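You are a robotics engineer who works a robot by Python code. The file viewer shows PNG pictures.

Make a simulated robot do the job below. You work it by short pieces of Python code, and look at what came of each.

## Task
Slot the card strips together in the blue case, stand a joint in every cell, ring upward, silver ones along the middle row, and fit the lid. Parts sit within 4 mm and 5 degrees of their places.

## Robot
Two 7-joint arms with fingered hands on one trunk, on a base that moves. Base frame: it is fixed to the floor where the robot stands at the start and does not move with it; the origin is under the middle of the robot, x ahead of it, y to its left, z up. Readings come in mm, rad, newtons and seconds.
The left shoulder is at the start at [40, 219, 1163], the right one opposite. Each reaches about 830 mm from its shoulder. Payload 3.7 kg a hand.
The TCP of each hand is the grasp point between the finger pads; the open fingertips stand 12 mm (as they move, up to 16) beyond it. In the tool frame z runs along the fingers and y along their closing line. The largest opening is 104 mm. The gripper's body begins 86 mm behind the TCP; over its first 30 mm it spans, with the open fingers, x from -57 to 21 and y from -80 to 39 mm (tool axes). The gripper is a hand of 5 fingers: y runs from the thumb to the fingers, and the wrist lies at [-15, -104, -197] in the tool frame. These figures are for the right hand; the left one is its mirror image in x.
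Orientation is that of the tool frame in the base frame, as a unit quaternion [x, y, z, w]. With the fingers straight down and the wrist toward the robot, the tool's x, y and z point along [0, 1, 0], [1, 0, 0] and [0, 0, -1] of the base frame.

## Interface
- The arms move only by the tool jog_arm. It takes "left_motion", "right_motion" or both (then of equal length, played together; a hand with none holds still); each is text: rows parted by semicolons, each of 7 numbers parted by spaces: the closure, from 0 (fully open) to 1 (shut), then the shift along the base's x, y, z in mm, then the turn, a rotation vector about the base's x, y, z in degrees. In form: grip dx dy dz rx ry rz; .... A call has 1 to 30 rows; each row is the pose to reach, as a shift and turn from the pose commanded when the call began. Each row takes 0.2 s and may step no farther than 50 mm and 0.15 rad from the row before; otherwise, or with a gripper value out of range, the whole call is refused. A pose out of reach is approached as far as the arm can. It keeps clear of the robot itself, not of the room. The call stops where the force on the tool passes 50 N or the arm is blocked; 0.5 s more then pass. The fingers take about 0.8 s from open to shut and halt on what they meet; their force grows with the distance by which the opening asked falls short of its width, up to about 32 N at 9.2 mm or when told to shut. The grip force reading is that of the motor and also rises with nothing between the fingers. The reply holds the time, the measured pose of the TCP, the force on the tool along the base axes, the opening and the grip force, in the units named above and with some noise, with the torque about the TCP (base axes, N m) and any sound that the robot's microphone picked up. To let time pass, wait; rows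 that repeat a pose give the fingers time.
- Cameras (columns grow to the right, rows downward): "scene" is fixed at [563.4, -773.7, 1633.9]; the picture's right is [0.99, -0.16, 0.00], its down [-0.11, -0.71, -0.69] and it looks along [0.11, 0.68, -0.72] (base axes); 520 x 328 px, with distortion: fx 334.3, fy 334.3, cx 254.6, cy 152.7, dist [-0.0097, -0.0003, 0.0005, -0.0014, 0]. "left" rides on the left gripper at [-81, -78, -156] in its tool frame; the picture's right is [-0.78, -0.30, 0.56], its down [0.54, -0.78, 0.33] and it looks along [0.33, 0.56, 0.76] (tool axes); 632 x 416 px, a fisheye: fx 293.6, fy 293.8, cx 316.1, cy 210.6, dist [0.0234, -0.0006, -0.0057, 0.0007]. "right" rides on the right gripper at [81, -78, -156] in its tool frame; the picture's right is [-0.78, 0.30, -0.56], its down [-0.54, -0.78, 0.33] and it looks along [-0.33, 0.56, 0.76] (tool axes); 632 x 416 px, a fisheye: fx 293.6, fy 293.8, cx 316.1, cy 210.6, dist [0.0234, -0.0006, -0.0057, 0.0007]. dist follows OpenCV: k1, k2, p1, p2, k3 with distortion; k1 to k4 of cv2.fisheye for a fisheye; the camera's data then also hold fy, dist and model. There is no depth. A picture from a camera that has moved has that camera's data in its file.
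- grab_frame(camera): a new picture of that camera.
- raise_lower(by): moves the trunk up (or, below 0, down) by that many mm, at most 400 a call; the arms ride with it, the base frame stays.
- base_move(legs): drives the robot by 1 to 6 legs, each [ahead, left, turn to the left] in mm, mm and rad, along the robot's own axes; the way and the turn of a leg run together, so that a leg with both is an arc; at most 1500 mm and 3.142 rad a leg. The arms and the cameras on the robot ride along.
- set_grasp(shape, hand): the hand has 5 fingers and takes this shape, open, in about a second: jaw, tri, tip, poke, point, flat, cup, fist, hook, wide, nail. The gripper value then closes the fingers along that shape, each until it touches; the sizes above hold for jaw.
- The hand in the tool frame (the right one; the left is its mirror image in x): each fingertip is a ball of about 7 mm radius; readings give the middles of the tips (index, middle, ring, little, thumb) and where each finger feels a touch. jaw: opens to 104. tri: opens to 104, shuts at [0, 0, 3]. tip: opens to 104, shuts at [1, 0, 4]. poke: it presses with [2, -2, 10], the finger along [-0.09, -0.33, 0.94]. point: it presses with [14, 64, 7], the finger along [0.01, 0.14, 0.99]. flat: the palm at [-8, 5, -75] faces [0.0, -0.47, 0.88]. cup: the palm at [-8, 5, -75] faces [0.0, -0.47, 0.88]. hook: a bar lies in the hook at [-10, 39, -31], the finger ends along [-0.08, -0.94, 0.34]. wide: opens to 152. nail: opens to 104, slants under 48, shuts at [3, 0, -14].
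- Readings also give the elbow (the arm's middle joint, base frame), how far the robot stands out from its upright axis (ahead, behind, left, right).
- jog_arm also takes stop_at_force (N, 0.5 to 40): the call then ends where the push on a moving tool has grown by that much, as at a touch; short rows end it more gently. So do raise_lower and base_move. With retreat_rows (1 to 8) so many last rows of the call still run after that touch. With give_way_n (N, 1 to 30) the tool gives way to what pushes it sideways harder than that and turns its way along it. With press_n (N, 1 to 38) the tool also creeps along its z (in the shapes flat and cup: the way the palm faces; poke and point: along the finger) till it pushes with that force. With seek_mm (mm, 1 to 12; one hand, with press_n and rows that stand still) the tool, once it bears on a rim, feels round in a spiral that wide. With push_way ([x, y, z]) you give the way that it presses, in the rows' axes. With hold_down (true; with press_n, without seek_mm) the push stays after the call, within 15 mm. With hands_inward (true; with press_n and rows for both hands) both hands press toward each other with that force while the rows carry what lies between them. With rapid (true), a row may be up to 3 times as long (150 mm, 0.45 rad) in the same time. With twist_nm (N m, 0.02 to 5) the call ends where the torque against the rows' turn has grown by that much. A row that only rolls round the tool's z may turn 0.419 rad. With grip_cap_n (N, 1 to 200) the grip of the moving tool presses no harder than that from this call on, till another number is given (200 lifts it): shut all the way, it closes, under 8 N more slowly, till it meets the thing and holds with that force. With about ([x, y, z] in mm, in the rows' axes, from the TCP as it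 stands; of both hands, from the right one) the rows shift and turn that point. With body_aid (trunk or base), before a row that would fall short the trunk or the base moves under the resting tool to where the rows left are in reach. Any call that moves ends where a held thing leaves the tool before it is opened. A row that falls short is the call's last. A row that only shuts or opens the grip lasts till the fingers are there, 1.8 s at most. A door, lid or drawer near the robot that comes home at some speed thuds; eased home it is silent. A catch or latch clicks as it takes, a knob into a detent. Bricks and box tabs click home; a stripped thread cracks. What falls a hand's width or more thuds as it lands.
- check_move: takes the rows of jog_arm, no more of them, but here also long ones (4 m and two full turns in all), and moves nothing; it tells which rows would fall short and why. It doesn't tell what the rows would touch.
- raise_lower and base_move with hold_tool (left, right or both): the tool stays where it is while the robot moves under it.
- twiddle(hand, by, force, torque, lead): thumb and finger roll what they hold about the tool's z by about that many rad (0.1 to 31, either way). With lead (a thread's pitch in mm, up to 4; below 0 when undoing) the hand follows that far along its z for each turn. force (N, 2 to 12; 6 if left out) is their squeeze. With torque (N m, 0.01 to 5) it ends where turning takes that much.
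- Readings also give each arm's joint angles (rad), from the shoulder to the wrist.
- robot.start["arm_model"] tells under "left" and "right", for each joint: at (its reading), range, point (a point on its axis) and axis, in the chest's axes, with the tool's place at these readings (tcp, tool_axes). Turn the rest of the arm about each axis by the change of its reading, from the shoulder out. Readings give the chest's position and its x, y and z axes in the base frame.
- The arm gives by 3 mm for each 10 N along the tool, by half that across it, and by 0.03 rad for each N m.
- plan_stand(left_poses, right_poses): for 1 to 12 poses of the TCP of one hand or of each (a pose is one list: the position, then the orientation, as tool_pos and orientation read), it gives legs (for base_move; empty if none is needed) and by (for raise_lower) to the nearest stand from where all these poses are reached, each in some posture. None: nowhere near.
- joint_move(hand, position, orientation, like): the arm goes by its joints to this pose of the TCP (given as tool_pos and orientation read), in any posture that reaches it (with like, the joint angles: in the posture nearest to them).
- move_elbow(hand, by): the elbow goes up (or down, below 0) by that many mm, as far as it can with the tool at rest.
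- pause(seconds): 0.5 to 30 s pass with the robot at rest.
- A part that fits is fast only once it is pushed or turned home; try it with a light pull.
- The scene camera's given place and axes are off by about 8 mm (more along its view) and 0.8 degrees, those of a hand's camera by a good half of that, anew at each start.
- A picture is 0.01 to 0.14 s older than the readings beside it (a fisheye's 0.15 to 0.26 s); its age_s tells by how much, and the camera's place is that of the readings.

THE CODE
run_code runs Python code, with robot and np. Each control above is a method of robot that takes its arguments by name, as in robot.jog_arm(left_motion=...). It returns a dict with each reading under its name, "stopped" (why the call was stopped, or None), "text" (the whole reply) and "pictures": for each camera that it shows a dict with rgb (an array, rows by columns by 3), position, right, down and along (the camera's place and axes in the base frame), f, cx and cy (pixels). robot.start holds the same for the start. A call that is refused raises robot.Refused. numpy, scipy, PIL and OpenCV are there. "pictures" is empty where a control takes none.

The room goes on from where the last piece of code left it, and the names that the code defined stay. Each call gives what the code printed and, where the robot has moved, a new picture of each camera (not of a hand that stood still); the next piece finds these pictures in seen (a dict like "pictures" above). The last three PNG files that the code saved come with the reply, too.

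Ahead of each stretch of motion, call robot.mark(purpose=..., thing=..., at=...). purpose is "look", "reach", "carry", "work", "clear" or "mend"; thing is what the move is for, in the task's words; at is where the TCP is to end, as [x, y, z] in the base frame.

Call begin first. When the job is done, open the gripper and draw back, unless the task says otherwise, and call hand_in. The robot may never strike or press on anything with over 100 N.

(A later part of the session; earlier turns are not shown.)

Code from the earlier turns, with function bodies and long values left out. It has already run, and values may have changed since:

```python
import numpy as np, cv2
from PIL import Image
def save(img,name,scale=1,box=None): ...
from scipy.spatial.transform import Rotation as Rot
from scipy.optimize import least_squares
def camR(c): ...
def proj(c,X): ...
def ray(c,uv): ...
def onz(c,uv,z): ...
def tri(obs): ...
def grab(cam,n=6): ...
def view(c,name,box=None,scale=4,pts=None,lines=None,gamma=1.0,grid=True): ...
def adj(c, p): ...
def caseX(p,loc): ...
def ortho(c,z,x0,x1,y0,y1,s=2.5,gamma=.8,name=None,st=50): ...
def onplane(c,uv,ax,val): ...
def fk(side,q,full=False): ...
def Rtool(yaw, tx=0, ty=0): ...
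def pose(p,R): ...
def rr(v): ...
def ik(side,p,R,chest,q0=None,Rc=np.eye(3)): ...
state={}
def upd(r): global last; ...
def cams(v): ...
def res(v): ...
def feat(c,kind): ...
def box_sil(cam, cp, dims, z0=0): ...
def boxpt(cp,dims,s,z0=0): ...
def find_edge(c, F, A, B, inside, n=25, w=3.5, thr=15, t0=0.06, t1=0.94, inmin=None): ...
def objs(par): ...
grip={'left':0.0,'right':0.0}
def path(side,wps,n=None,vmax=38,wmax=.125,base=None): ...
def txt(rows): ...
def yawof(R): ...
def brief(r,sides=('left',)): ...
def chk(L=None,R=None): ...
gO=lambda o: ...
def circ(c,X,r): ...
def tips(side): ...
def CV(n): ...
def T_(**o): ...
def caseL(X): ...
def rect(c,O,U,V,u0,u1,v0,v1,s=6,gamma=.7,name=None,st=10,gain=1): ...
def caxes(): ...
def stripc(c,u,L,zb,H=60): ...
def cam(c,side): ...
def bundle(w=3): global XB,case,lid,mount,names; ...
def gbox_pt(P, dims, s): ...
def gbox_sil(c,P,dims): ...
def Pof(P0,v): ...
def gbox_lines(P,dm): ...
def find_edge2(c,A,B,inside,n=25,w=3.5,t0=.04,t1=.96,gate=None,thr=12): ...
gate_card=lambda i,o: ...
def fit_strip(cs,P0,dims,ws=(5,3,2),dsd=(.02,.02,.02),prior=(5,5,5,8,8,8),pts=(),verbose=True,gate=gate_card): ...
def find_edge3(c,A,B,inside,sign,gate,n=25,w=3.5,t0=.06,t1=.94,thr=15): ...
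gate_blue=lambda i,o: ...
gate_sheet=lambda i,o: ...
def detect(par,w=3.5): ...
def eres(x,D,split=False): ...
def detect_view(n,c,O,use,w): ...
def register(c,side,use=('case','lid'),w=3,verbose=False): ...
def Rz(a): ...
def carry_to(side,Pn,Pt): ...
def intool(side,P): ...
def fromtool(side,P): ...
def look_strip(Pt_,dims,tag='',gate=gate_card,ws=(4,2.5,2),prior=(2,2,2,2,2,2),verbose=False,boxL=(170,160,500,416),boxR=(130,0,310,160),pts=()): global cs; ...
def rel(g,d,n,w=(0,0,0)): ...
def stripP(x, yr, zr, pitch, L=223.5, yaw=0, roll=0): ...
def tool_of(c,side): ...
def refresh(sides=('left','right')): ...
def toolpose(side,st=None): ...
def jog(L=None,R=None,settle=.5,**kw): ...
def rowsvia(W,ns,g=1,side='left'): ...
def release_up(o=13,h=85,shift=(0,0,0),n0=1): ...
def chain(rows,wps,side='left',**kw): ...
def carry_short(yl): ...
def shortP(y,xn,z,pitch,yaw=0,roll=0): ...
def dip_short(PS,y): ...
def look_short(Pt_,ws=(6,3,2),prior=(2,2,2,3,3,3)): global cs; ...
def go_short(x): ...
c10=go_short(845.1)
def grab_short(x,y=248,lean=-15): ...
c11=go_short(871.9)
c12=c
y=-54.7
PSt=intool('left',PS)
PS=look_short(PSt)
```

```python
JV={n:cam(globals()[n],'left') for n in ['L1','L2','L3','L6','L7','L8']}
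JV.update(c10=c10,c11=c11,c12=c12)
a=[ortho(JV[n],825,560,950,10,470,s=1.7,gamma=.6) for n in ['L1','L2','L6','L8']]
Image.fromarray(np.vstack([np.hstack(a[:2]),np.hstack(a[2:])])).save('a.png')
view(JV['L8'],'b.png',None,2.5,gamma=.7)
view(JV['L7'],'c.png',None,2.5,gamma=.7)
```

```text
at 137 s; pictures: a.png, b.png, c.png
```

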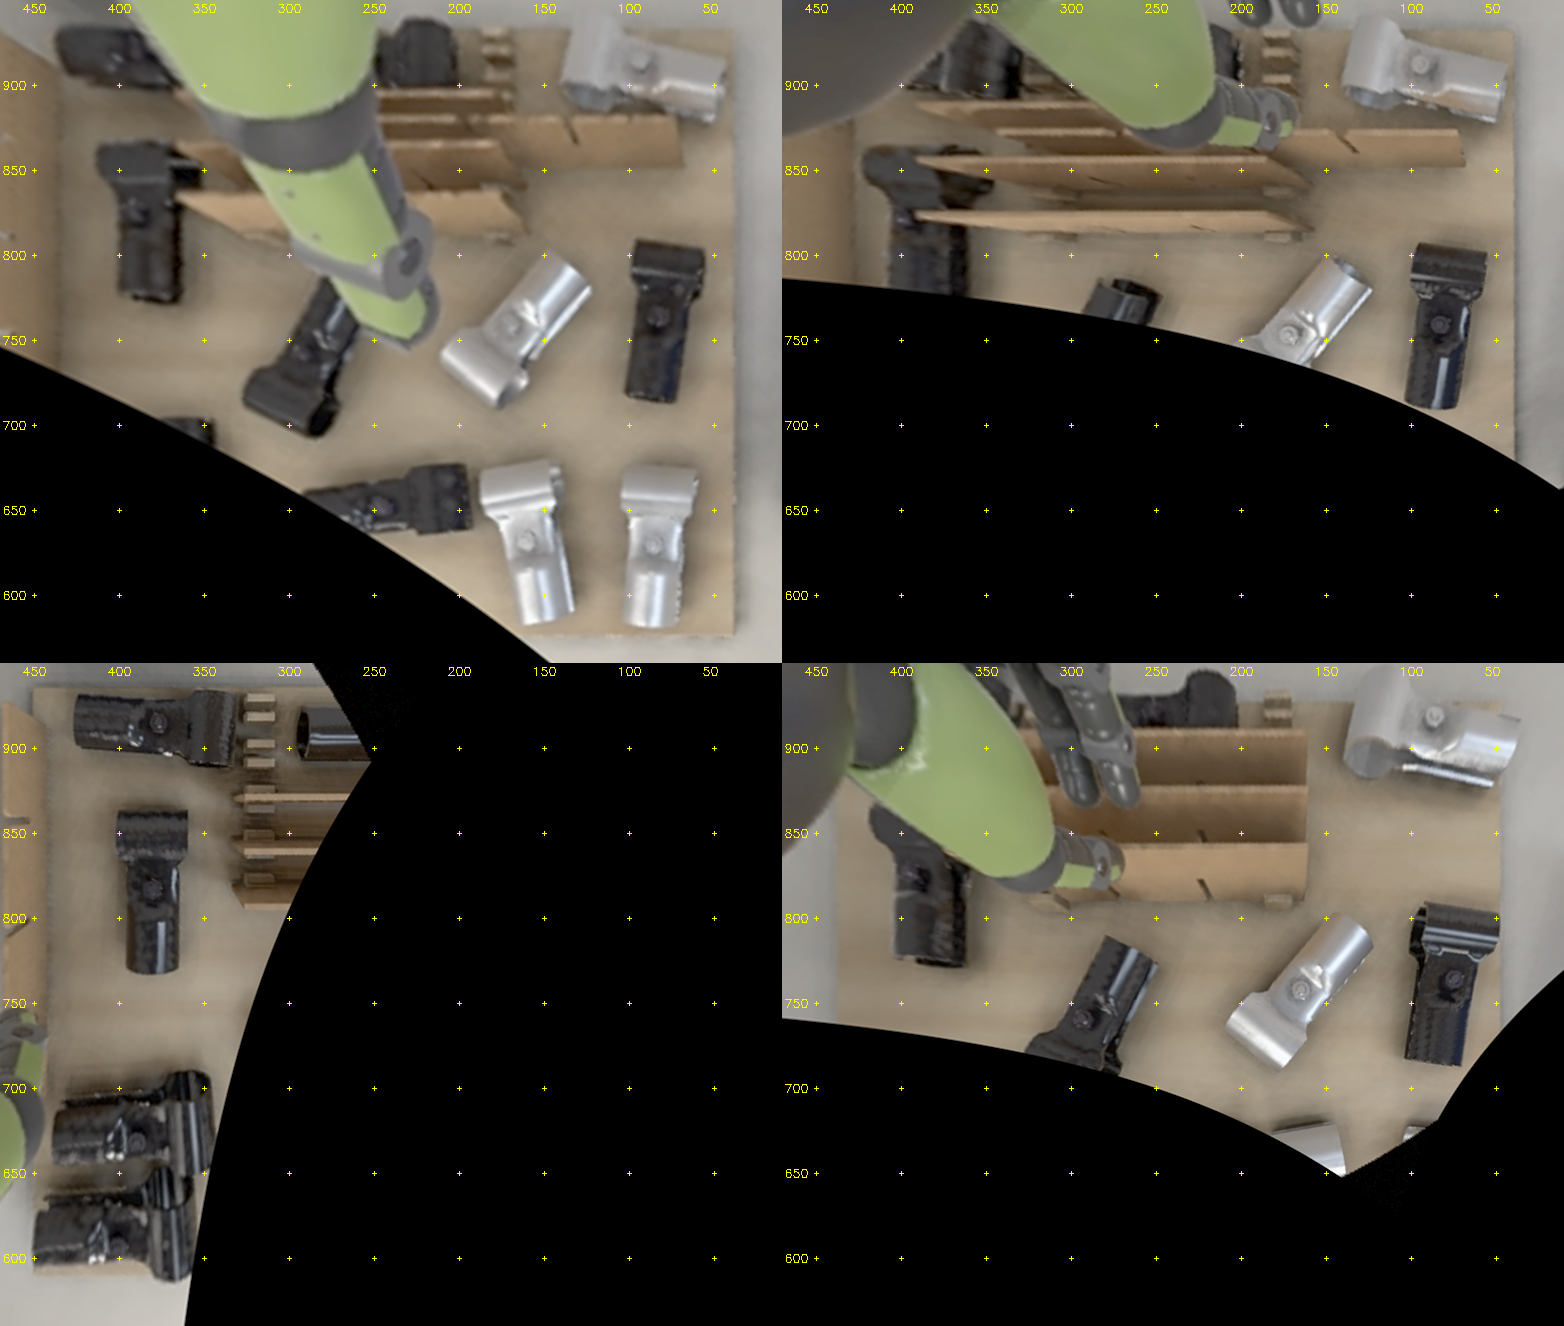

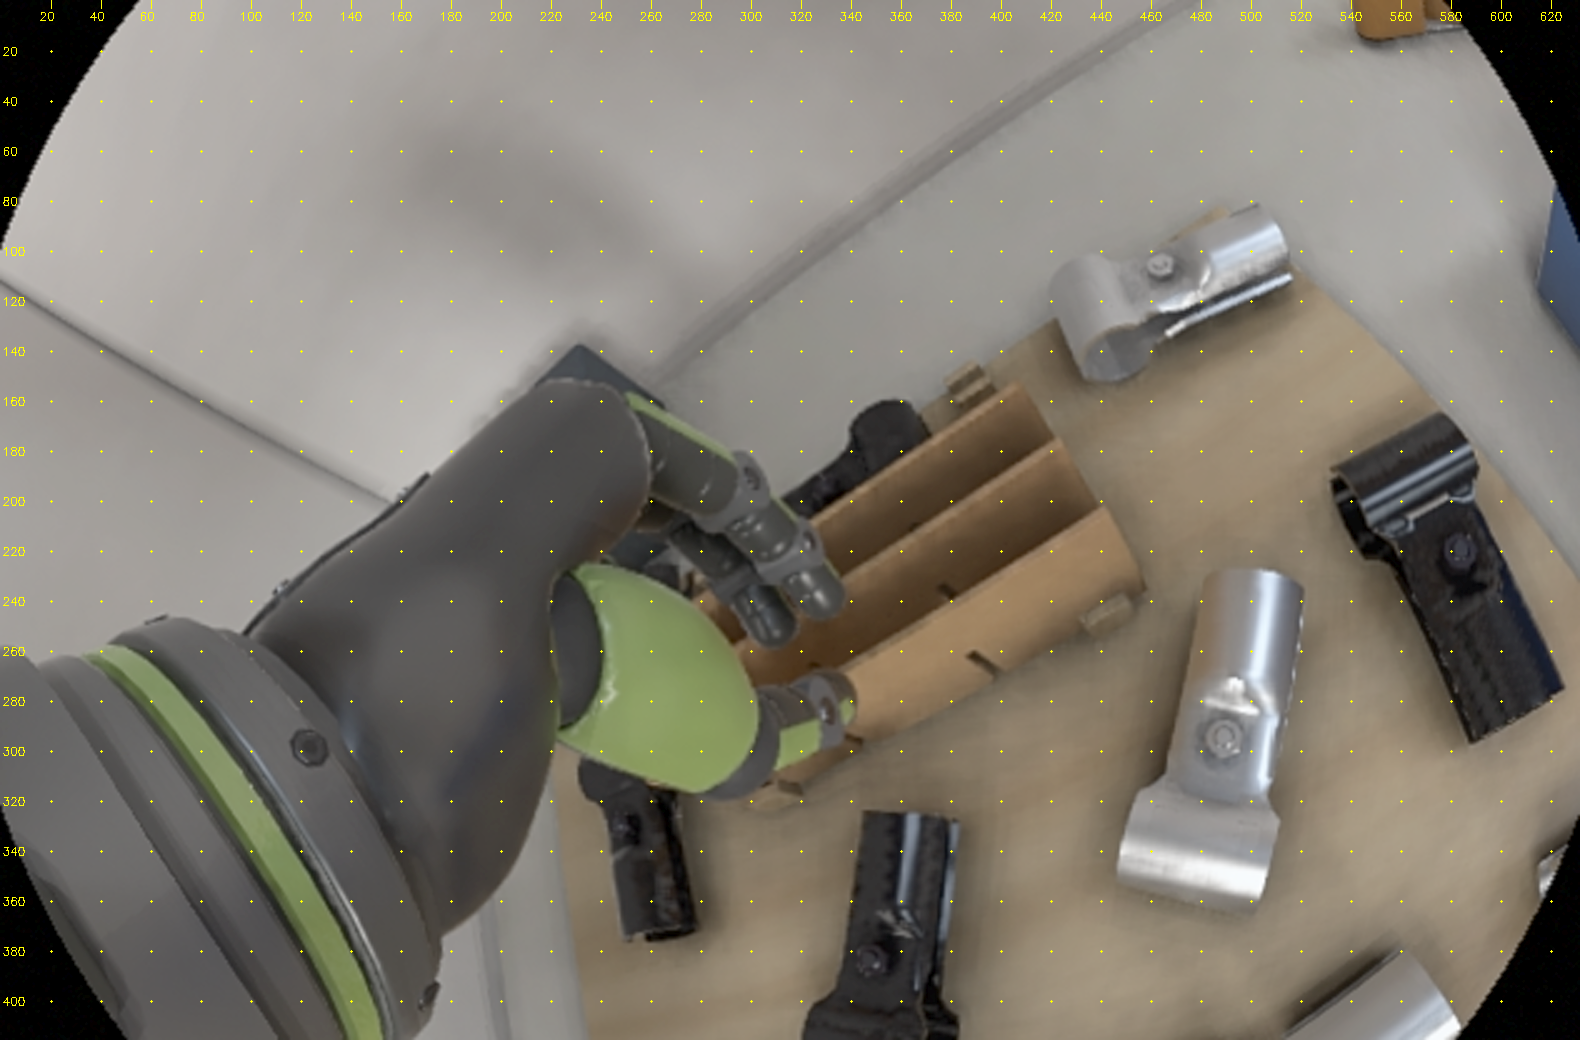

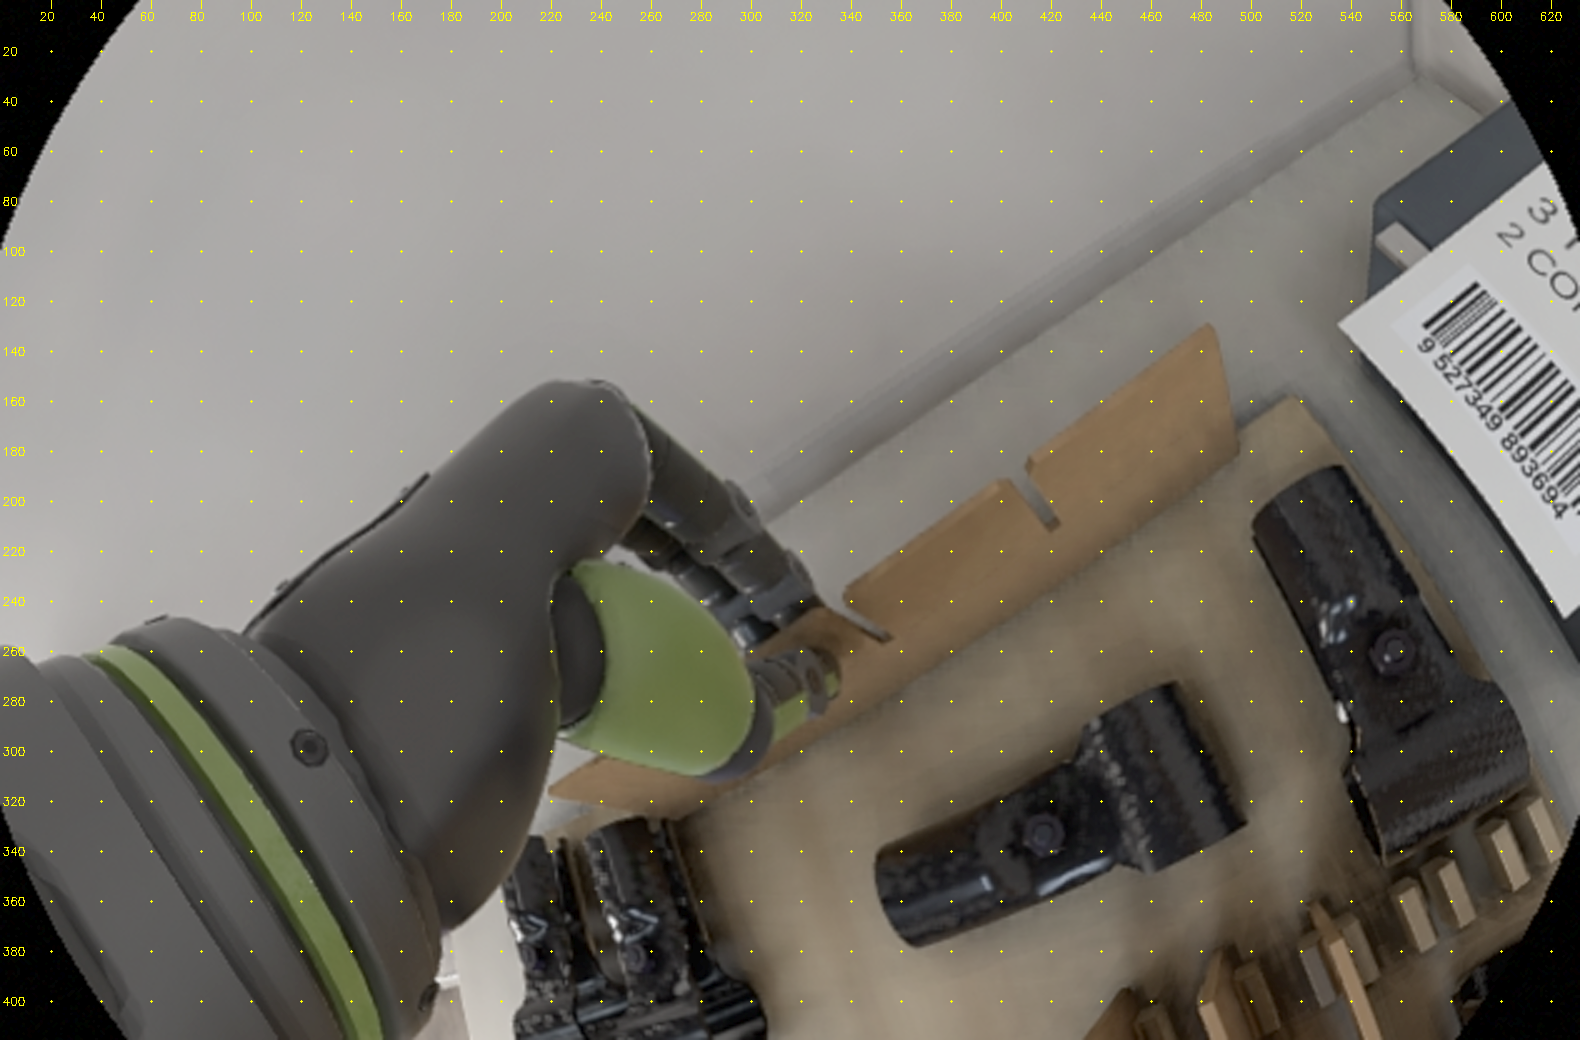

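```python
from scipy.ndimage import map_coordinates, gaussian_filter
from scipy.spatial import ConvexHull
JD=np.array([76.,15.5,21.,15.5])  # ring centre to tube end, ring radius, ring half length, tube radius
def lyingP(x,y,hd,z=825.):
    # hd: heading from ring to tube end; columns: a (to tube end), b (ring axis), n
    return (np.array([x,y,z],float),Rz(hd))
def jparts(dm,N=48):
    t=np.arange(N)*2*np.pi/N; c_,s_=np.cos(t),np.sin(t); o=np.ones(N)
    ring=np.vstack([np.stack([dm[1]*c_,sg*dm[2]*o,dm[1]*s_],1) for sg in(-1,1)])
    tube=np.vstack([np.stack([x*o,dm[3]*c_,dm[3]*s_],1) for x in(dm[0],dm[0]-34)])
    body=np.vstack([np.stack([x*o,(dm[3]+.5)*c_,(dm[3]+.5)*s_],1) for x in(dm[0]-30,0)])
    flare=np.array([[x,y*sg,z] for x,y in((0,dm[2]),(14,dm[2]),(24,dm[3]+1)) for sg in(-1,1) for z in(-9,9)])
    return ring,tube,body,flare
def jW(P,X): return P[0]+X@P[1].T
def jcontour(c,P,dm,step=2.5):
    parts=jparts(dm); U=[proj(c,jW(P,X)) for X in parts]
    H=[ConvexHull(u) for u in U]; out=[]
    for k in(0,1):
        vs=H[k].vertices; last=None
        for i,j in zip(vs,np.roll(vs,-1)):
            d=U[k][j]-U[k][i]; l=np.linalg.norm(d)
            if l<1e-6: continue
            nr=np.array([d[1],-d[0]])/l; m=max(1,int(l/step))
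            for t in (np.arange(m)+.5)/m:
                X=parts[k][i]*(1-t)+parts[k][j]*t; uv=proj(c,jW(P,X))[0]
                if k==1 and X[0]<dm[0]-31: continue
                if last is not None and np.linalg.norm(uv-last)<step*.6: continue
                ins=False
                for q in ((2,3) if k==0 else (0,3)):
                    if (H[q].equations[:,:2]@(uv+nr*1.)+H[q].equations[:,2]).max()<0: ins=True
                if not ins: out.append((k,i,j,t,uv,nr)); last=uv
    return out
def jpts(c,P,dm):
    return np.array([jW(P,jparts(dm)[k][i]*(1-t)+jparts(dm)[k][j]*t) for k,i,j,t,uv,nr in jcontour(c,P,dm,1.5)])
def jedges(c,P,dm,w,mask=None):
    im=c.get('_sm')
    if im is None: im=c['_sm']=gaussian_filter((c['rgb']/255.)**.7*255,(.5,.5,0))
    E=[]; s=np.arange(-w-1,w+1.01,.25)
    for k,i,j,t,uv,nr in jcontour(c,P,dm):
        q=uv+s[:,None]*nr
        if q[:,0].min()<1 or q[:,0].max()>im.shape[1]-2 or q[:,1].min()<1 or q[:,1].max()>im.shape[0]-2: continue
        if c['model']=='fisheye' and np.hypot(uv[0]-c['cx'],uv[1]-c['cy'])>312: continue
        if mask is not None and mask[int(uv[1]),int(uv[0])]: continue
        pr=np.stack([map_coordinates(im[:,:,ch],[q[:,1],q[:,0]],order=1) for ch in range(3)],1)
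        g=pr[8:]-pr[:-8]; gm=np.sqrt((g.mean(1))**2+4*(g[:,0]-g[:,2])**2); ss=s[4:-4]
        gw=gm*np.exp(-.5*(ss/(w*.9))**2); b=gw.argmax()
        if 0<b<len(ss)-1 and gm[b]>10: E.append((k,i,j,t,uv+nr*ss[b],nr))
    return E
def jres(c,P,dm,E):
    parts=jparts(dm)
    X=np.array([parts[k][i]*(1-t)+parts[k][j]*t for k,i,j,t,uv,nr in E])
    return ((proj(c,jW(P,X))-np.array([e[4] for e in E]))*np.array([e[5] for e in E])).sum(1)
def jmod(P,v): return (P[0]+v[:3],Rot.from_rotvec(np.radians(v[3:6])).as_matrix()@P[1])
def fit_joint(cs,P0,ws=(6,4,2.5,2),prior=(6,6,.3,.3,.3,8),dsd=(.01,)*4,masks=None,dm0=None,verbose=False):
    v=np.zeros(10); dm0=JD if dm0 is None else dm0
    for w in ws:
        Es=[jedges(c,jmod(P0,v),dm0+v[6:],w*(1 if c['model']=='fisheye' else .4),None if masks is None else masks[i]) for i,c in enumerate(cs)]
        def f(v):
            return np.concatenate([jres(c,jmod(P0,v),dm0+v[6:],E)/.7 for c,E in zip(cs,Es) if E]+[v[:6]/np.array(prior),v[6:]/np.array(dsd)])
        s=least_squares(f,v,loss='cauchy',f_scale=max(1.2,w/2)); v=s.x
    if verbose: print([(len(E),round(float(np.median(np.abs(jres(c,jmod(P0,v),dm0+v[6:],E)))),2)) for c,E in zip(cs,Es) if E],'v',v)
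    return jmod(P0,v),dm0+v[6:]
def jview(c,P,dm=None,size=330,gamma=.6,pad=14,extra=None):
    dm=JD if dm is None else dm
    uv=proj(c,jpts(c,P,dm)); lo=uv.min(0)-pad; hi=uv.max(0)+pad; ce=(lo+hi)/2; h=(hi-lo).max()/2; s=size/(2*h)
    M=np.array([[s,0,size/2-s*ce[0]],[0,s,size/2-s*ce[1]]])
    a=cv2.warpAffine(c['rgb'],M,(size,size),flags=cv2.INTER_CUBIC); a=np.ascontiguousarray((255*(a/255.)**gamma).astype(np.uint8))
    for u in uv: cv2.circle(a,tuple(int(round(z)) for z in (M@[u[0],u[1],1])),1,(0,255,0),-1)
    if extra is not None:
        for u in proj(c,extra): cv2.drawMarker(a,tuple(int(round(z)) for z in (M@[u[0],u[1],1])),(255,0,0),cv2.MARKER_CROSS,7,1)
    return a
def sheet(ims,name,ncol=4):
    ims=list(ims)
    while len(ims)%ncol: ims.append(np.zeros_like(ims[0]))
    Image.fromarray(np.vstack([np.hstack(ims[i:i+ncol]) for i in range(0,len(ims),ncol)])).save(name)
J0={1:(662,82,178),2:(661,163,189),3:(658,210,97),4:(618,369,96),5:(683,362,98),6:(716,300,-27),7:(734,186,-40),8:(792,77,174),9:(848,380,180),10:(911,346,88),11:(908,214,92),12:(912,120,-100)}
JU={1:['L1'],2:['L1'],3:['L1'],4:['L6','L7'],5:['L6','L7'],6:['L1','L8'],7:['L1','L8','c10','c12'],8:['L1','L2','L3','L8'],9:['L6','L7','c11','c12'],10:['L6','L7'],11:['L6','c11'],12:['L2','L3','c11','c12']}
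ims=[]
for j in (7,8,9,12):
    cs_=[JV[n] for n in JU[j]]
    P,dm=fit_joint(cs_,lyingP(*J0[j]),prior=(6,6,3,1,1,8),dsd=(3,3,3,3),verbose=True)
    print(j,P[0],dm,np.degrees(np.arctan2(P[1][1,0],P[1][0,0])))
    ims+=[jview(c,P,dm,size=380) for c in cs_]
sheet(ims,'a.png')
```

```text
[(51, 0.27), (106, 0.49), (89, 0.69), (64, 0.26)] v [-0.87 -0.11 -3.28  0.96  0.11 -0.22  2.8  -1.39 -0.33  0.43]
7 [733.13 185.89 821.72] [78.8  14.11 20.67 15.93] -40.21462405452504
[(53, 0.25), (84, 0.24), (80, 0.23), (98, 0.25)] v [-1.96  0.01  2.25  0.22 -2.19 -2.48 -0.02 -0.91 -1.17  0.29]
8 [790.04  77.01 827.25] [75.98 14.59 19.83 15.79] 171.5121522693356
[(100, 0.52), (113, 0.48), (53, 0.24), (55, 0.55)] v [-0.07  0.51  0.89 -0.31 -0.02 -0.67 -0.95 -0.47 -1.02 -0.33]
9 [847.93 380.51 825.89] [75.05 15.03 19.98 15.17] 179.32552074954756
[(76, 0.25), (83, 0.48), (84, 0.26), (87, 0.5)] v [ 0.11  1.39  0.97  0.52  0.49 -1.85  0.88 -0.4  -1.08 -0.85]
12 [912.11 121.39 825.97] [76.88 15.1  19.92 14.65] -101.8526507608079
at 137 s; pictures: a.png
```

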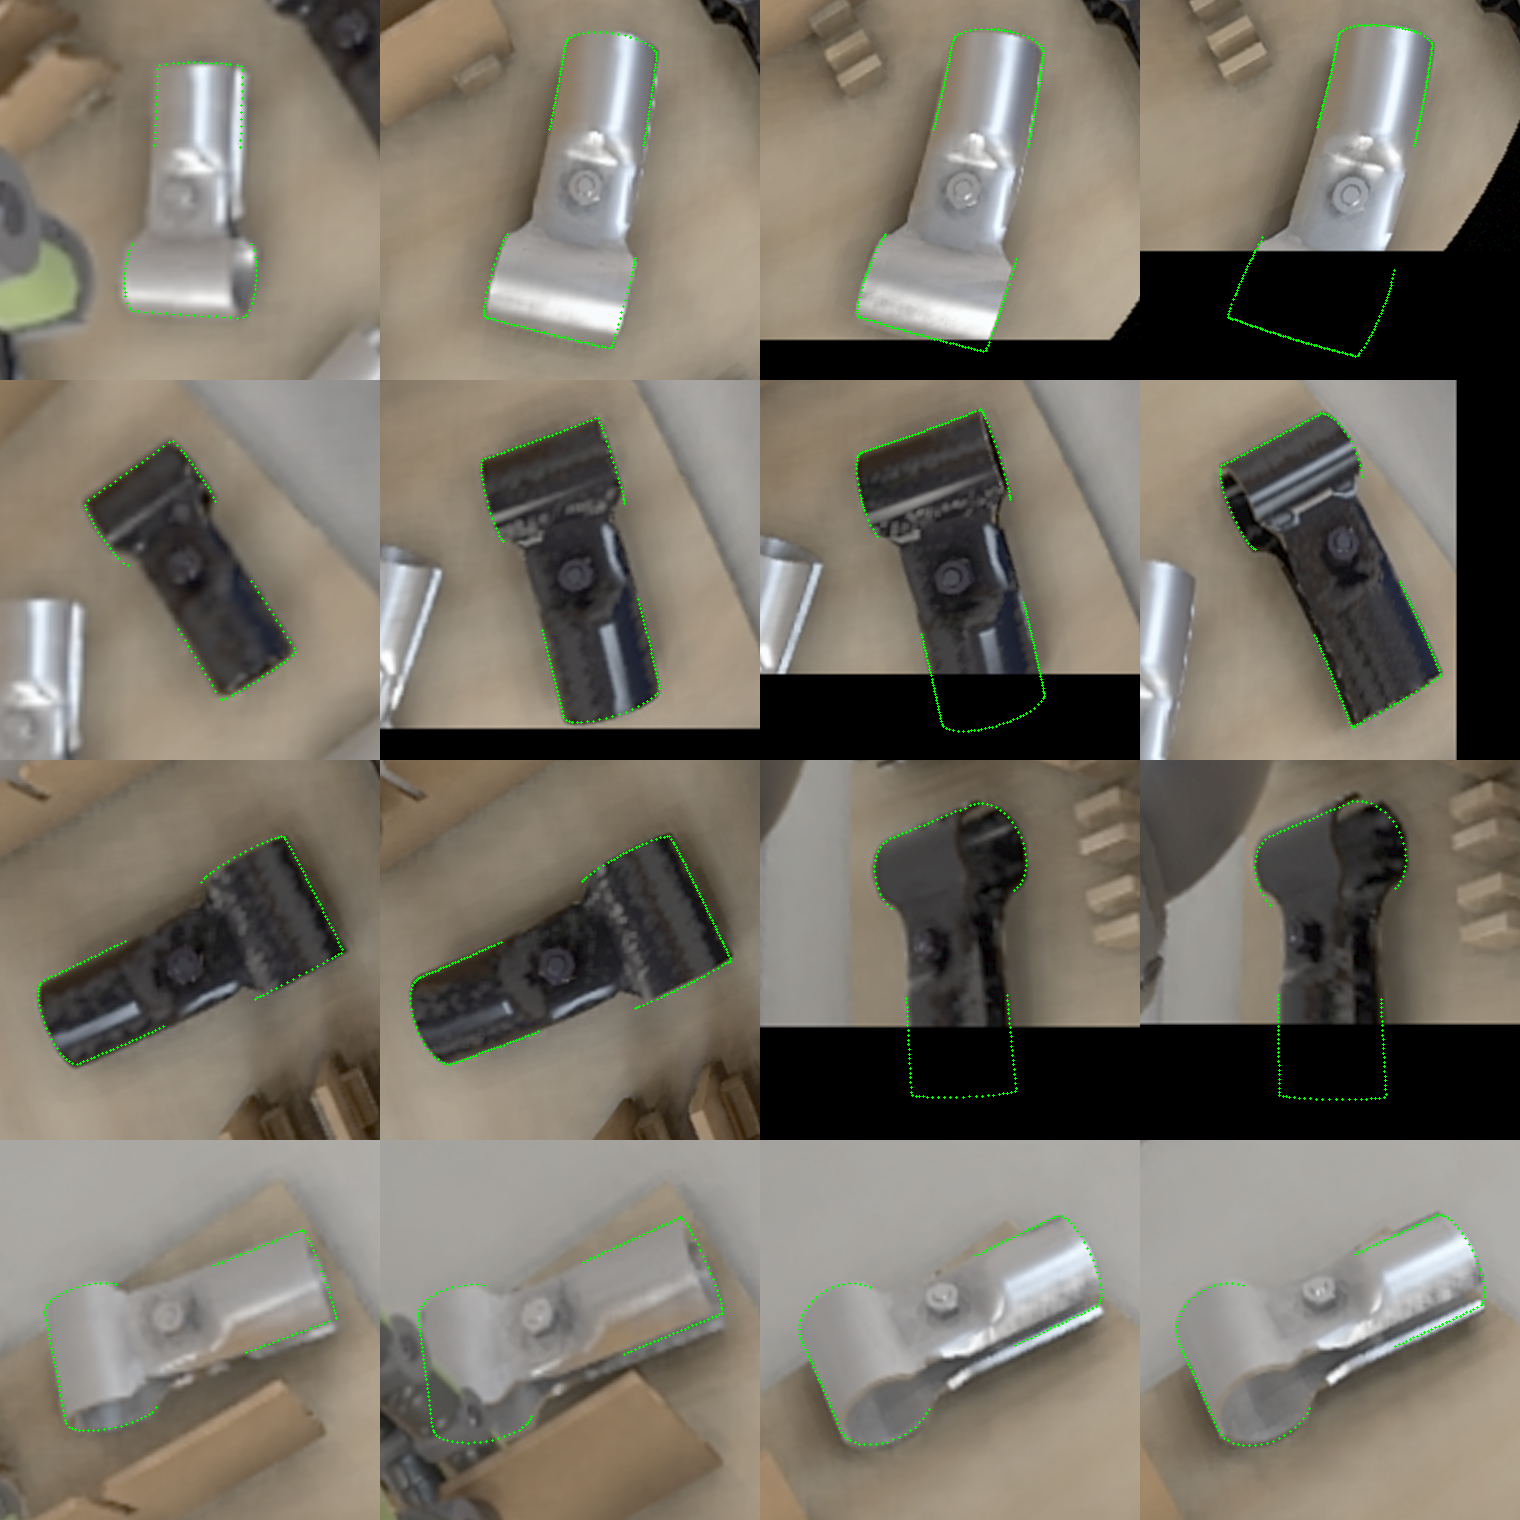

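```python
JD=np.array([75.7,15.0,20.,15.5]); JP={}; ims=[]
def hdg(P): return float(np.degrees(np.arctan2(P[1][1,0],P[1][0,0])))
for j in range(1,13):
    cs_=[JV[n] for n in JU[j]]
    P,dm=fit_joint(cs_,lyingP(*J0[j],z=825.8),verbose=False)
    JP[j]=P; print(j,P[0],round(hdg(P),1))
    ims+=[jview(c,P,dm,size=310) for c in cs_[:2]]
sheet(ims,'a.png',5)
```

```text
1 [660.26  82.38 825.86] 176.3
2 [661.84 162.21 825.85] -168.0
3 [657.35 202.94 825.78] 96.8
4 [621.87 369.94 825.66] 93.3
5 [682.81 359.9  825.92] 95.8
6 [713.58 298.02 825.72] -21.0
7 [735.3  183.58 822.81] -39.6
8 [789.7   77.   826.92] 171.5
9 [848.16 380.6  825.72] 179.3
10 [910.83 347.65 826.74] 86.9
11 [903.63 217.65 830.27] 86.3
12 [911.82 121.27 826.32] -103.4
at 137 s; pictures: a.png
```

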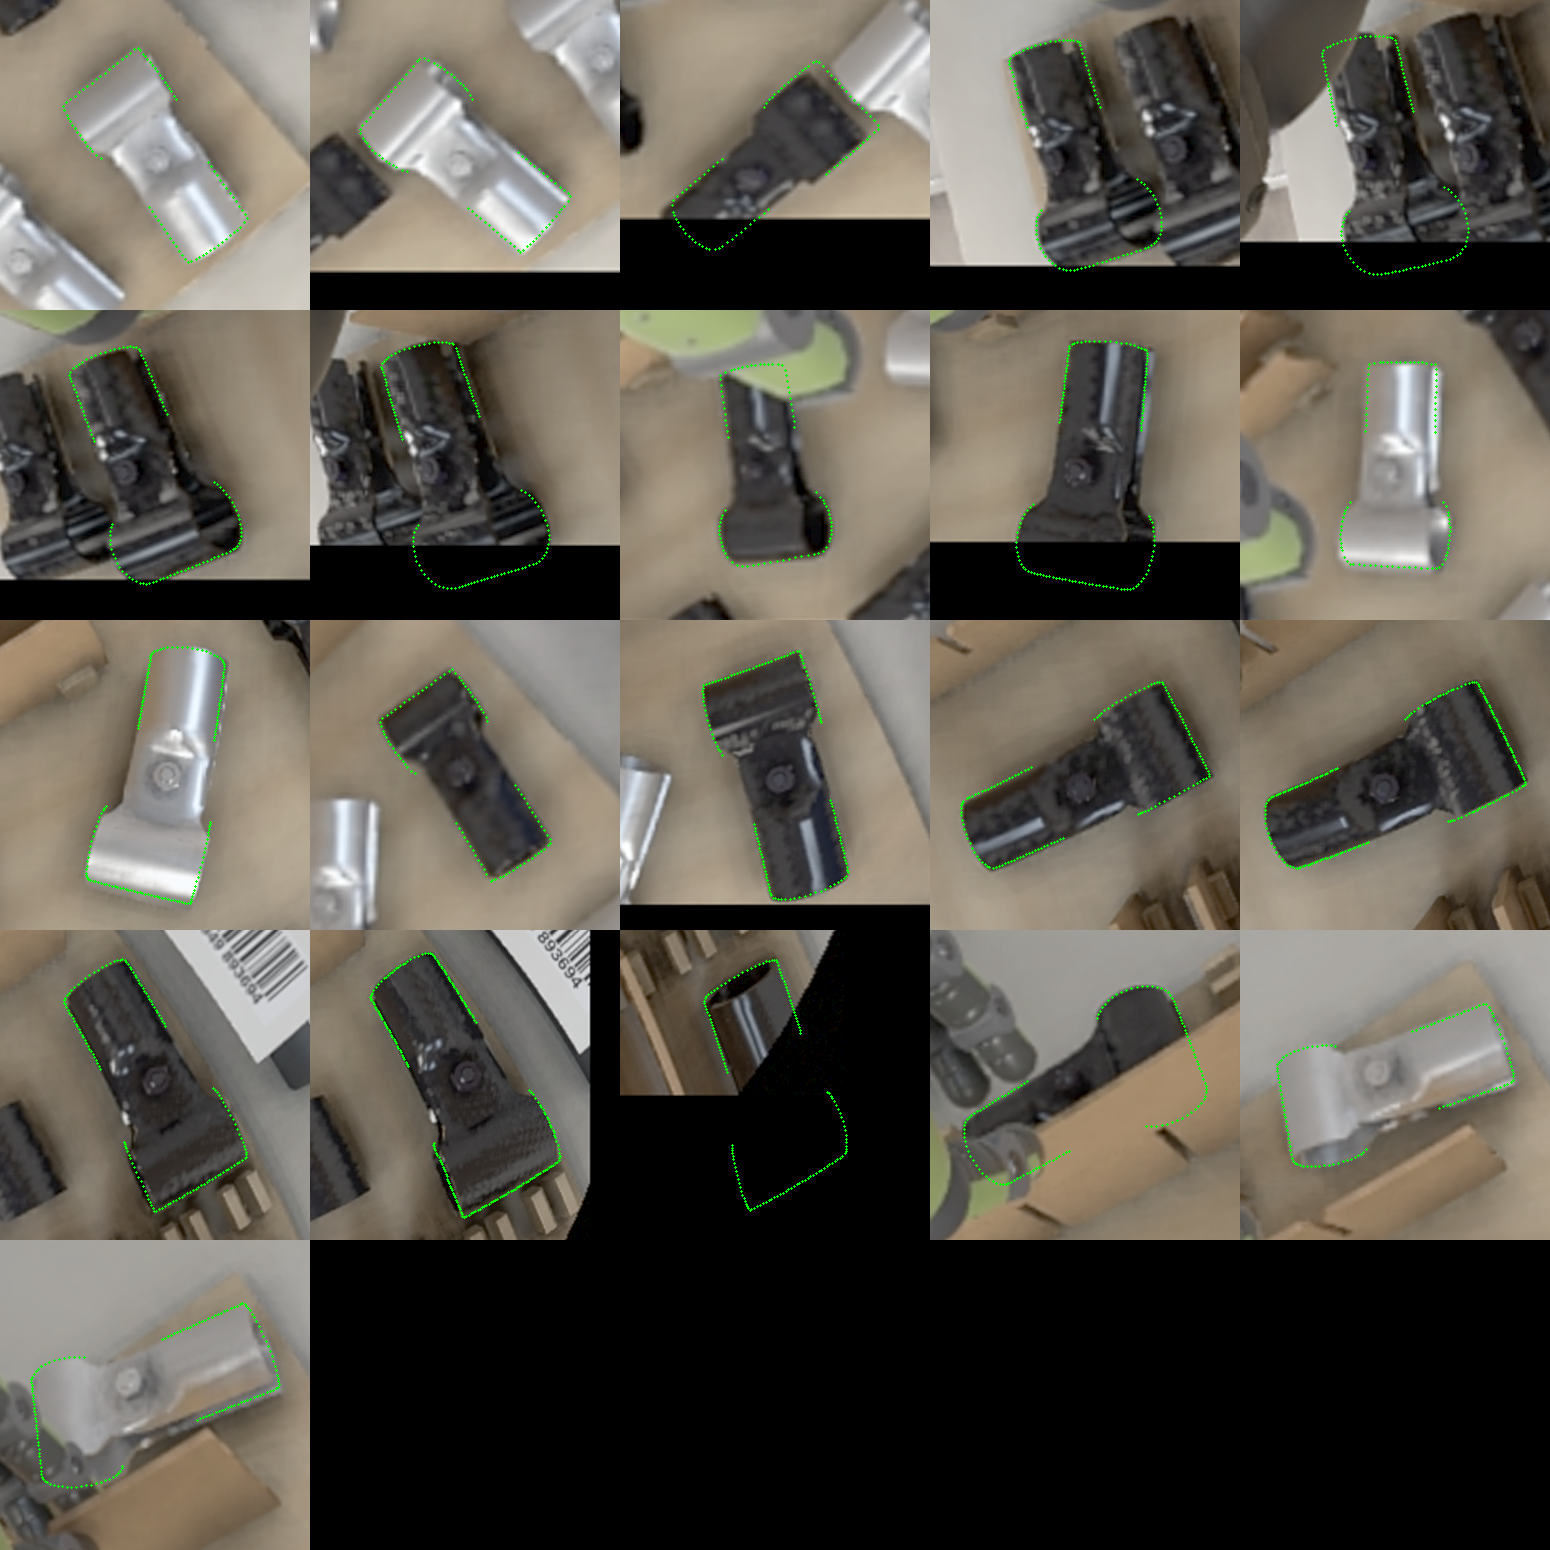

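```python
JP[3]=lyingP(657.5,209.5,96.8,825.8); JP[11]=lyingP(908,214,90,825.8); JP[7]=lyingP(734.5,184.5,-39.8,825.8)
robot.mark(purpose='clear',thing='short card strip',at=[695.,-184.,948.])
r=jog(release_up(o=12,h=90),settle=0)
robot.mark(purpose='reach',thing='silver joint',at=[670.,82.,829.])
r=upd(robot.set_grasp(shape='tip',hand='left')); grip['left']=0.; refresh()
print(state['left_fingertips'],state['left_opening'])
rows=path('left',[([682,-10,958],Rtool(-95,-2,-8),gO(70)),([680,76,935],Rtool(-93.7,0,-17),gO(58)),([672,81.7,878],Rtool(-93.7,0,-20),gO(54))],vmax=42)
chk(rows,None)
```

```text
left p [ 696.63 -185.63  947.6 ] yaw -97.06 z-axis [-0.061, -0.139, -0.988] F [-0.1, 0.5, -0.2] M [0.02, -0.03, -0.02] open 12.5 gf 0.0 elbow [580.6, 187.5, 1078.1]
t 138.7 stopped: None {}
[[-1.6, 58.5, 3.4], [9.5, -5.2, -44.1], [25.6, -6.6, -55.5], [36.0, -7.8, -61.8], [0.3, -57.9, 2.8]] 98.2
every row is in reach
left fingertips at the last pose, as now bent (base frame): [[666.0, 25.0, 875.0], [695.0, 87.0, 916.0], [714.0, 87.0, 920.0], [727.0, 88.0, 923.0], [675.0, 141.0, 875.0]]
at 140 s; pictures: scene, left
```

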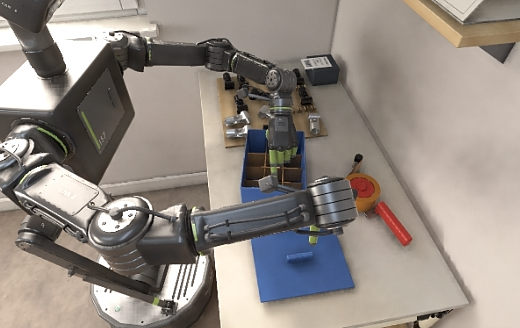

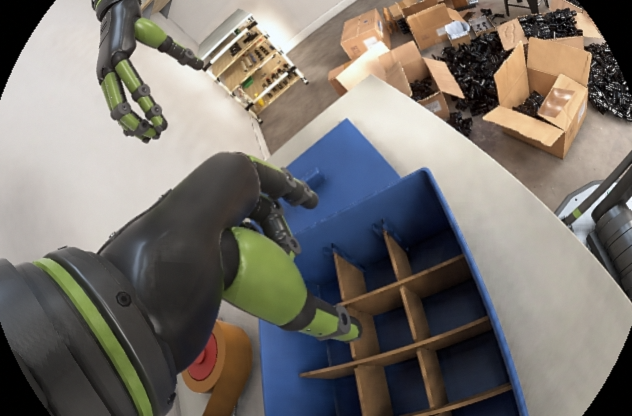

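```python
cR0=register(grab('right',10),'right'); cL0=register(grab('left',10),'left'); TP0=toolpose('left')
view(cR0,'b.png',(110,0,300,150),6,gamma=.65)
r=jog(rows)
print(state['left_fingertips'])
c13=cam(grab('left',10),'left')
ims=[]
for j in (1,):
    P,dm=fit_joint([c13],JP[j],verbose=True); print(j,P[0],hdg(P)); ims.append(jview(c13,P,size=700))
sheet(ims,'a.png',1)
```

```text
left p [671.7   81.33 878.23] yaw -93.55 z-axis [-0.342, 0.019, -0.94] F [0.4, -0.4, 0.0] M [-0.01, -0.02, -0.02] open 53.9 gf 0.0 elbow [504.6, 334.2, 1081.9]
t 142.7 stopped: None {}
[[-0.1, 33.6, 3.9], [9.1, -4.3, -46.5], [25.6, -6.6, -55.5], [36.4, -7.9, -60.7], [0.1, -35.2, 2.6]]
[(99, 0.26)] v [ 0.44 -0.62  2.61 -0.04  0.07 -1.52 -0.   -0.   -0.    0.  ]
1 [660.7   81.76 828.47] 174.8018153877342
at 143 s; pictures: scene, left, b.png, a.png
```

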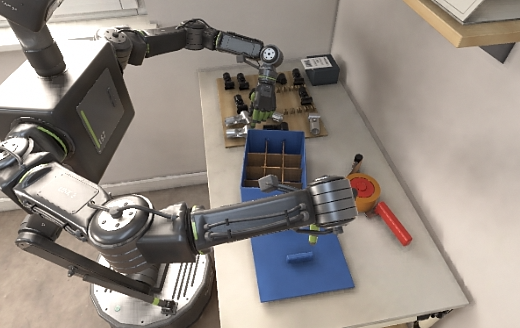

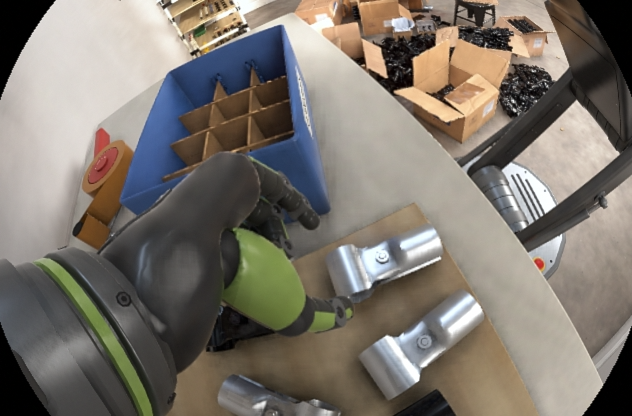

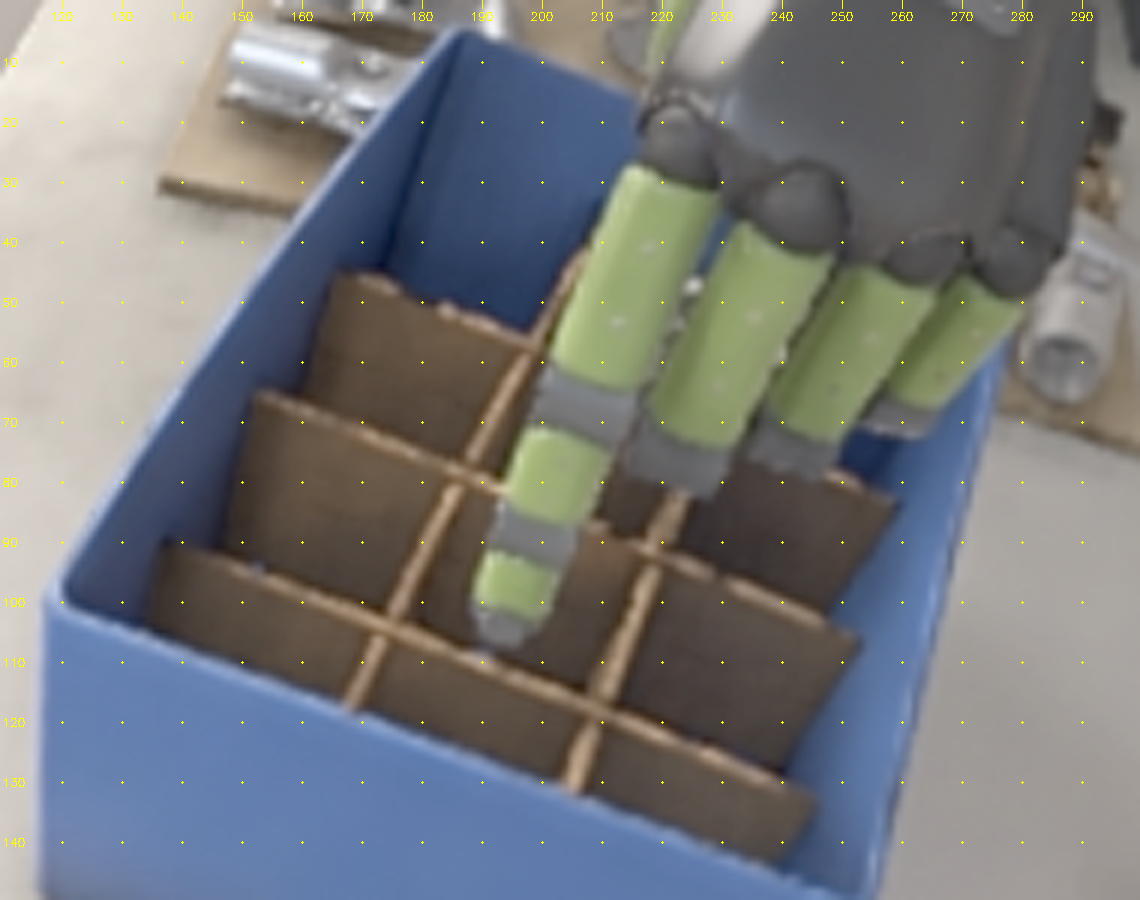

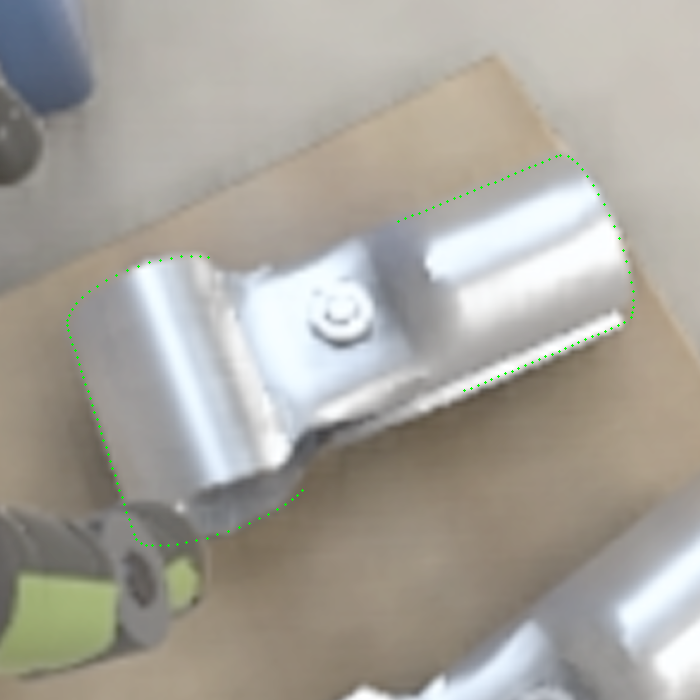

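```python
def fit_joint(cs,P0,ws=(6,4,2.5,2),prior=(6,6,.2,.2,.2,8),dsd=(.01,)*4,masks=None,dm0=None,verbose=False,bsd=.4):
    v=np.zeros(11); dm0=JD if dm0 is None else dm0
    for w in ws:
        Es=[jedges(c,jmod(P0,v),dm0+v[6:10],w*(1 if c['model']=='fisheye' else .4),None if masks is None else masks[i]) for i,c in enumerate(cs)]
        g=lambda v:np.concatenate([jres(c,jmod(P0,v),dm0+v[6:10],E)+v[10] for c,E in zip(cs,Es) if E])
        for it in range(3):
            r0=g(v); sc=max(.8,w/2.5); wt=1/np.sqrt(1+(r0/sc)**2)/1.5
            s=least_squares(lambda v:np.concatenate([g(v)*wt,v[:6]/np.array(prior),v[6:10]/np.array(dsd),[v[10]/bsd]]),v); v=s.x
    if verbose: print([(len(E),round(float(np.median(np.abs(jres(c,jmod(P0,v),dm0+v[6:10],E)+v[10]))),2)) for c,E in zip(cs,Es) if E],'v',v[:6],'bloom',v[10].round(2))
    return jmod(P0,v),dm0+v[6:10]
c13r=register(grab('left',10),'left'); print(c13r['position']-c13['position'])
JV['c13']=c13; ims=[]
for j,ns in ((1,['c13']),(1,['c13','L1']),(2,['c13']),(2,['c13','L1']),(7,['L1','L8','c10','c12']),(9,['L6','L7','c11','c12']),(12,['L2','L3','c11','c12'])):
    P,dm=fit_joint([JV[n] for n in ns],JP[j],prior=(6,6,.2 if len(ns)==1 else 4,.2,.2,8),verbose=True); print(j,ns,P[0],round(hdg(P),1)); ims.append(jview(JV[ns[0]],P,size=380))
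sheet(ims,'a.png',4)
```

```text
[-0.06  0.06  0.52]
[(97, 0.28)] v [ 0.16 -1.49  0.01 -0.01  0.01 -1.5 ] bloom 0.31
1 ['c13'] [660.42  80.89 825.86] 174.8
[(100, 0.27), (53, 0.18)] v [ 0.26 -0.88  1.3  -0.   -0.01 -1.21] bloom 0.19
1 ['c13', 'L1'] [660.52  81.5  827.15] 175.1
[(107, 0.03)] v [-0.01 -1.08  0.03 -0.    0.02 -2.06] bloom 0.26
2 ['c13'] [661.83 161.13 825.88] -170.0
[(106, 0.13), (54, 0.35)] v [ 0.1  -0.97  1.68  0.01 -0.01 -1.91] bloom 0.11
2 ['c13', 'L1'] [661.94 161.24 827.53] -169.9
[(51, 0.44), (103, 0.77), (89, 0.48), (65, 0.21)] v [ 1.41 -1.21 -5.93 -0.02  0.03  0.14] bloom 0.14
7 ['L1', 'L8', 'c10', 'c12'] [735.91 183.29 819.87] -39.7
[(98, 0.58), (113, 0.42), (51, 0.3), (55, 0.58)] v [ 0.02 -0.04  0.13  0.   -0.   -0.02] bloom -0.06
9 ['L6', 'L7', 'c11', 'c12'] [848.18 380.56 825.85] 179.2
[(77, 0.33), (84, 0.51), (84, 0.32), (88, 0.63)] v [ 0.07 -0.03 -0.12  0.    0.   -0.61] bloom 0.2
12 ['L2', 'L3', 'c11', 'c12'] [911.9  121.24 826.19] -104.0
at 143 s; pictures: a.png
```

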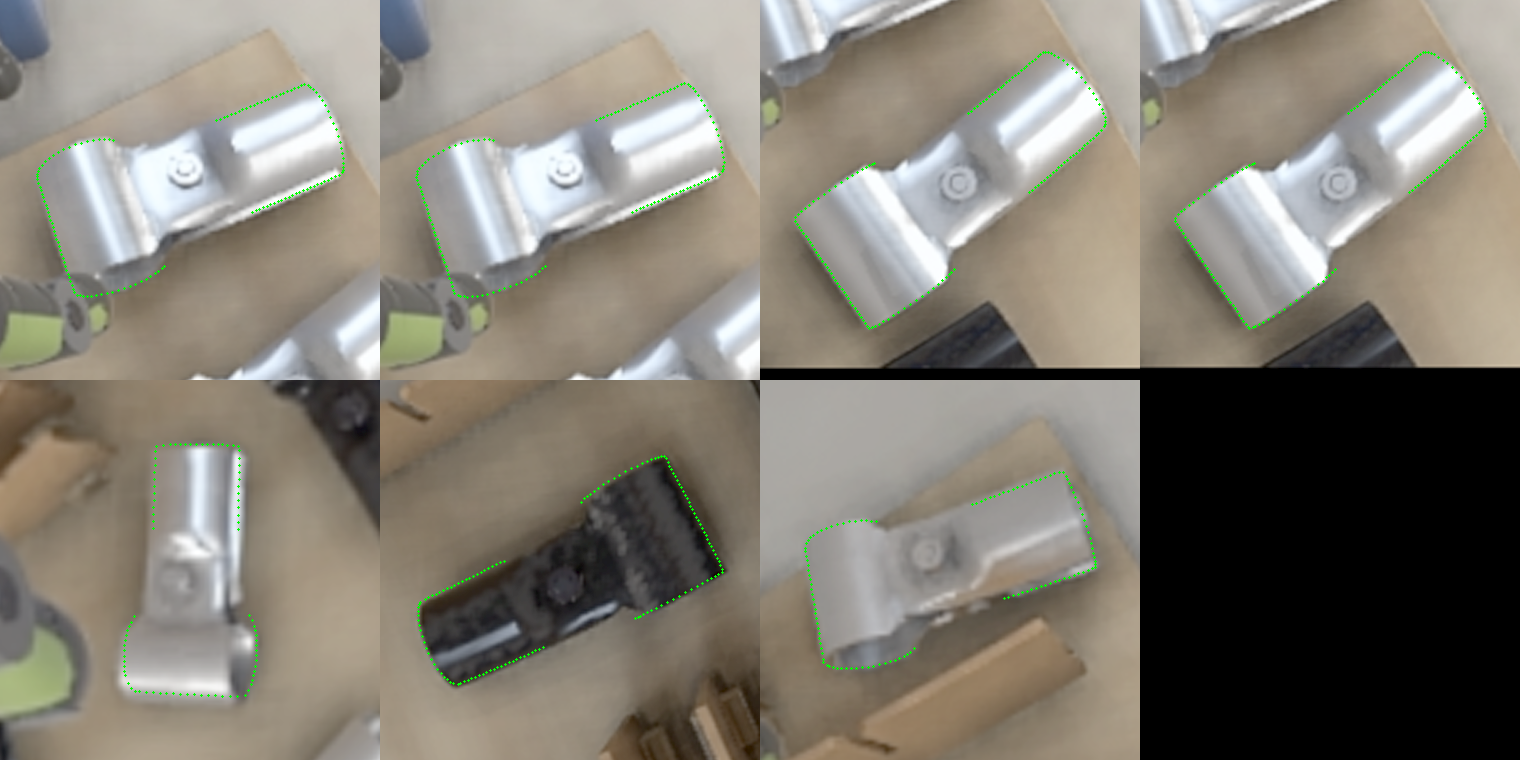

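```python
JP[1]=lyingP(660.5,81.2,175,826); JP[2]=lyingP(661.9,161.2,-170,826)
TIP=np.array([0,-.8,3.3])
def pinch_pose(P,yaw,ty,off=9.,tx=0):
    R=Rtool(yaw,tx,ty); return (P[0]-P[1][:,0]*off-R@TIP,R)
W=pinch_pose(JP[1],-95,-20); print(W[0])
rows=rowsvia([(W[0]+[0,0,14],W[1]),W],[2,2],g=gO(54)); g,d,w=rows[-1]
rows+=[(1.0,d,w)]
r=jog(rows,grip_cap_n=3); print(state['left_fingertips'])
c14=cam(grab('left',10),'left')
view(c14,'a.png',(260,150,500,340),6,gamma=.8,pts=jpts(c14,JP[1],JD)[::3])
```

```text
[670.52  79.52 829.1 ]
left p [670.68  80.2  830.51] yaw -95.10 z-axis [-0.344, 0.027, -0.939] F [-0.5, -0.3, -0.5] M [-0.05, -0.02, 0.0] open 35.1 gf 2.8 elbow [507.2, 322.2, 1057.0]
t 145.3 stopped: None {'left_touch': [[-0.5, 18.7, 3.9], None, None, None, [0.1, -20.8, 2.4]]}
[[-0.2, 24.7, 4.4], [8.5, -4.5, -52.4], [25.7, -7.7, -58.9], [36.1, -8.4, -64.8], [0.0, -27.0, 3.4]]
at 145 s; pictures: scene, left, a.png
```

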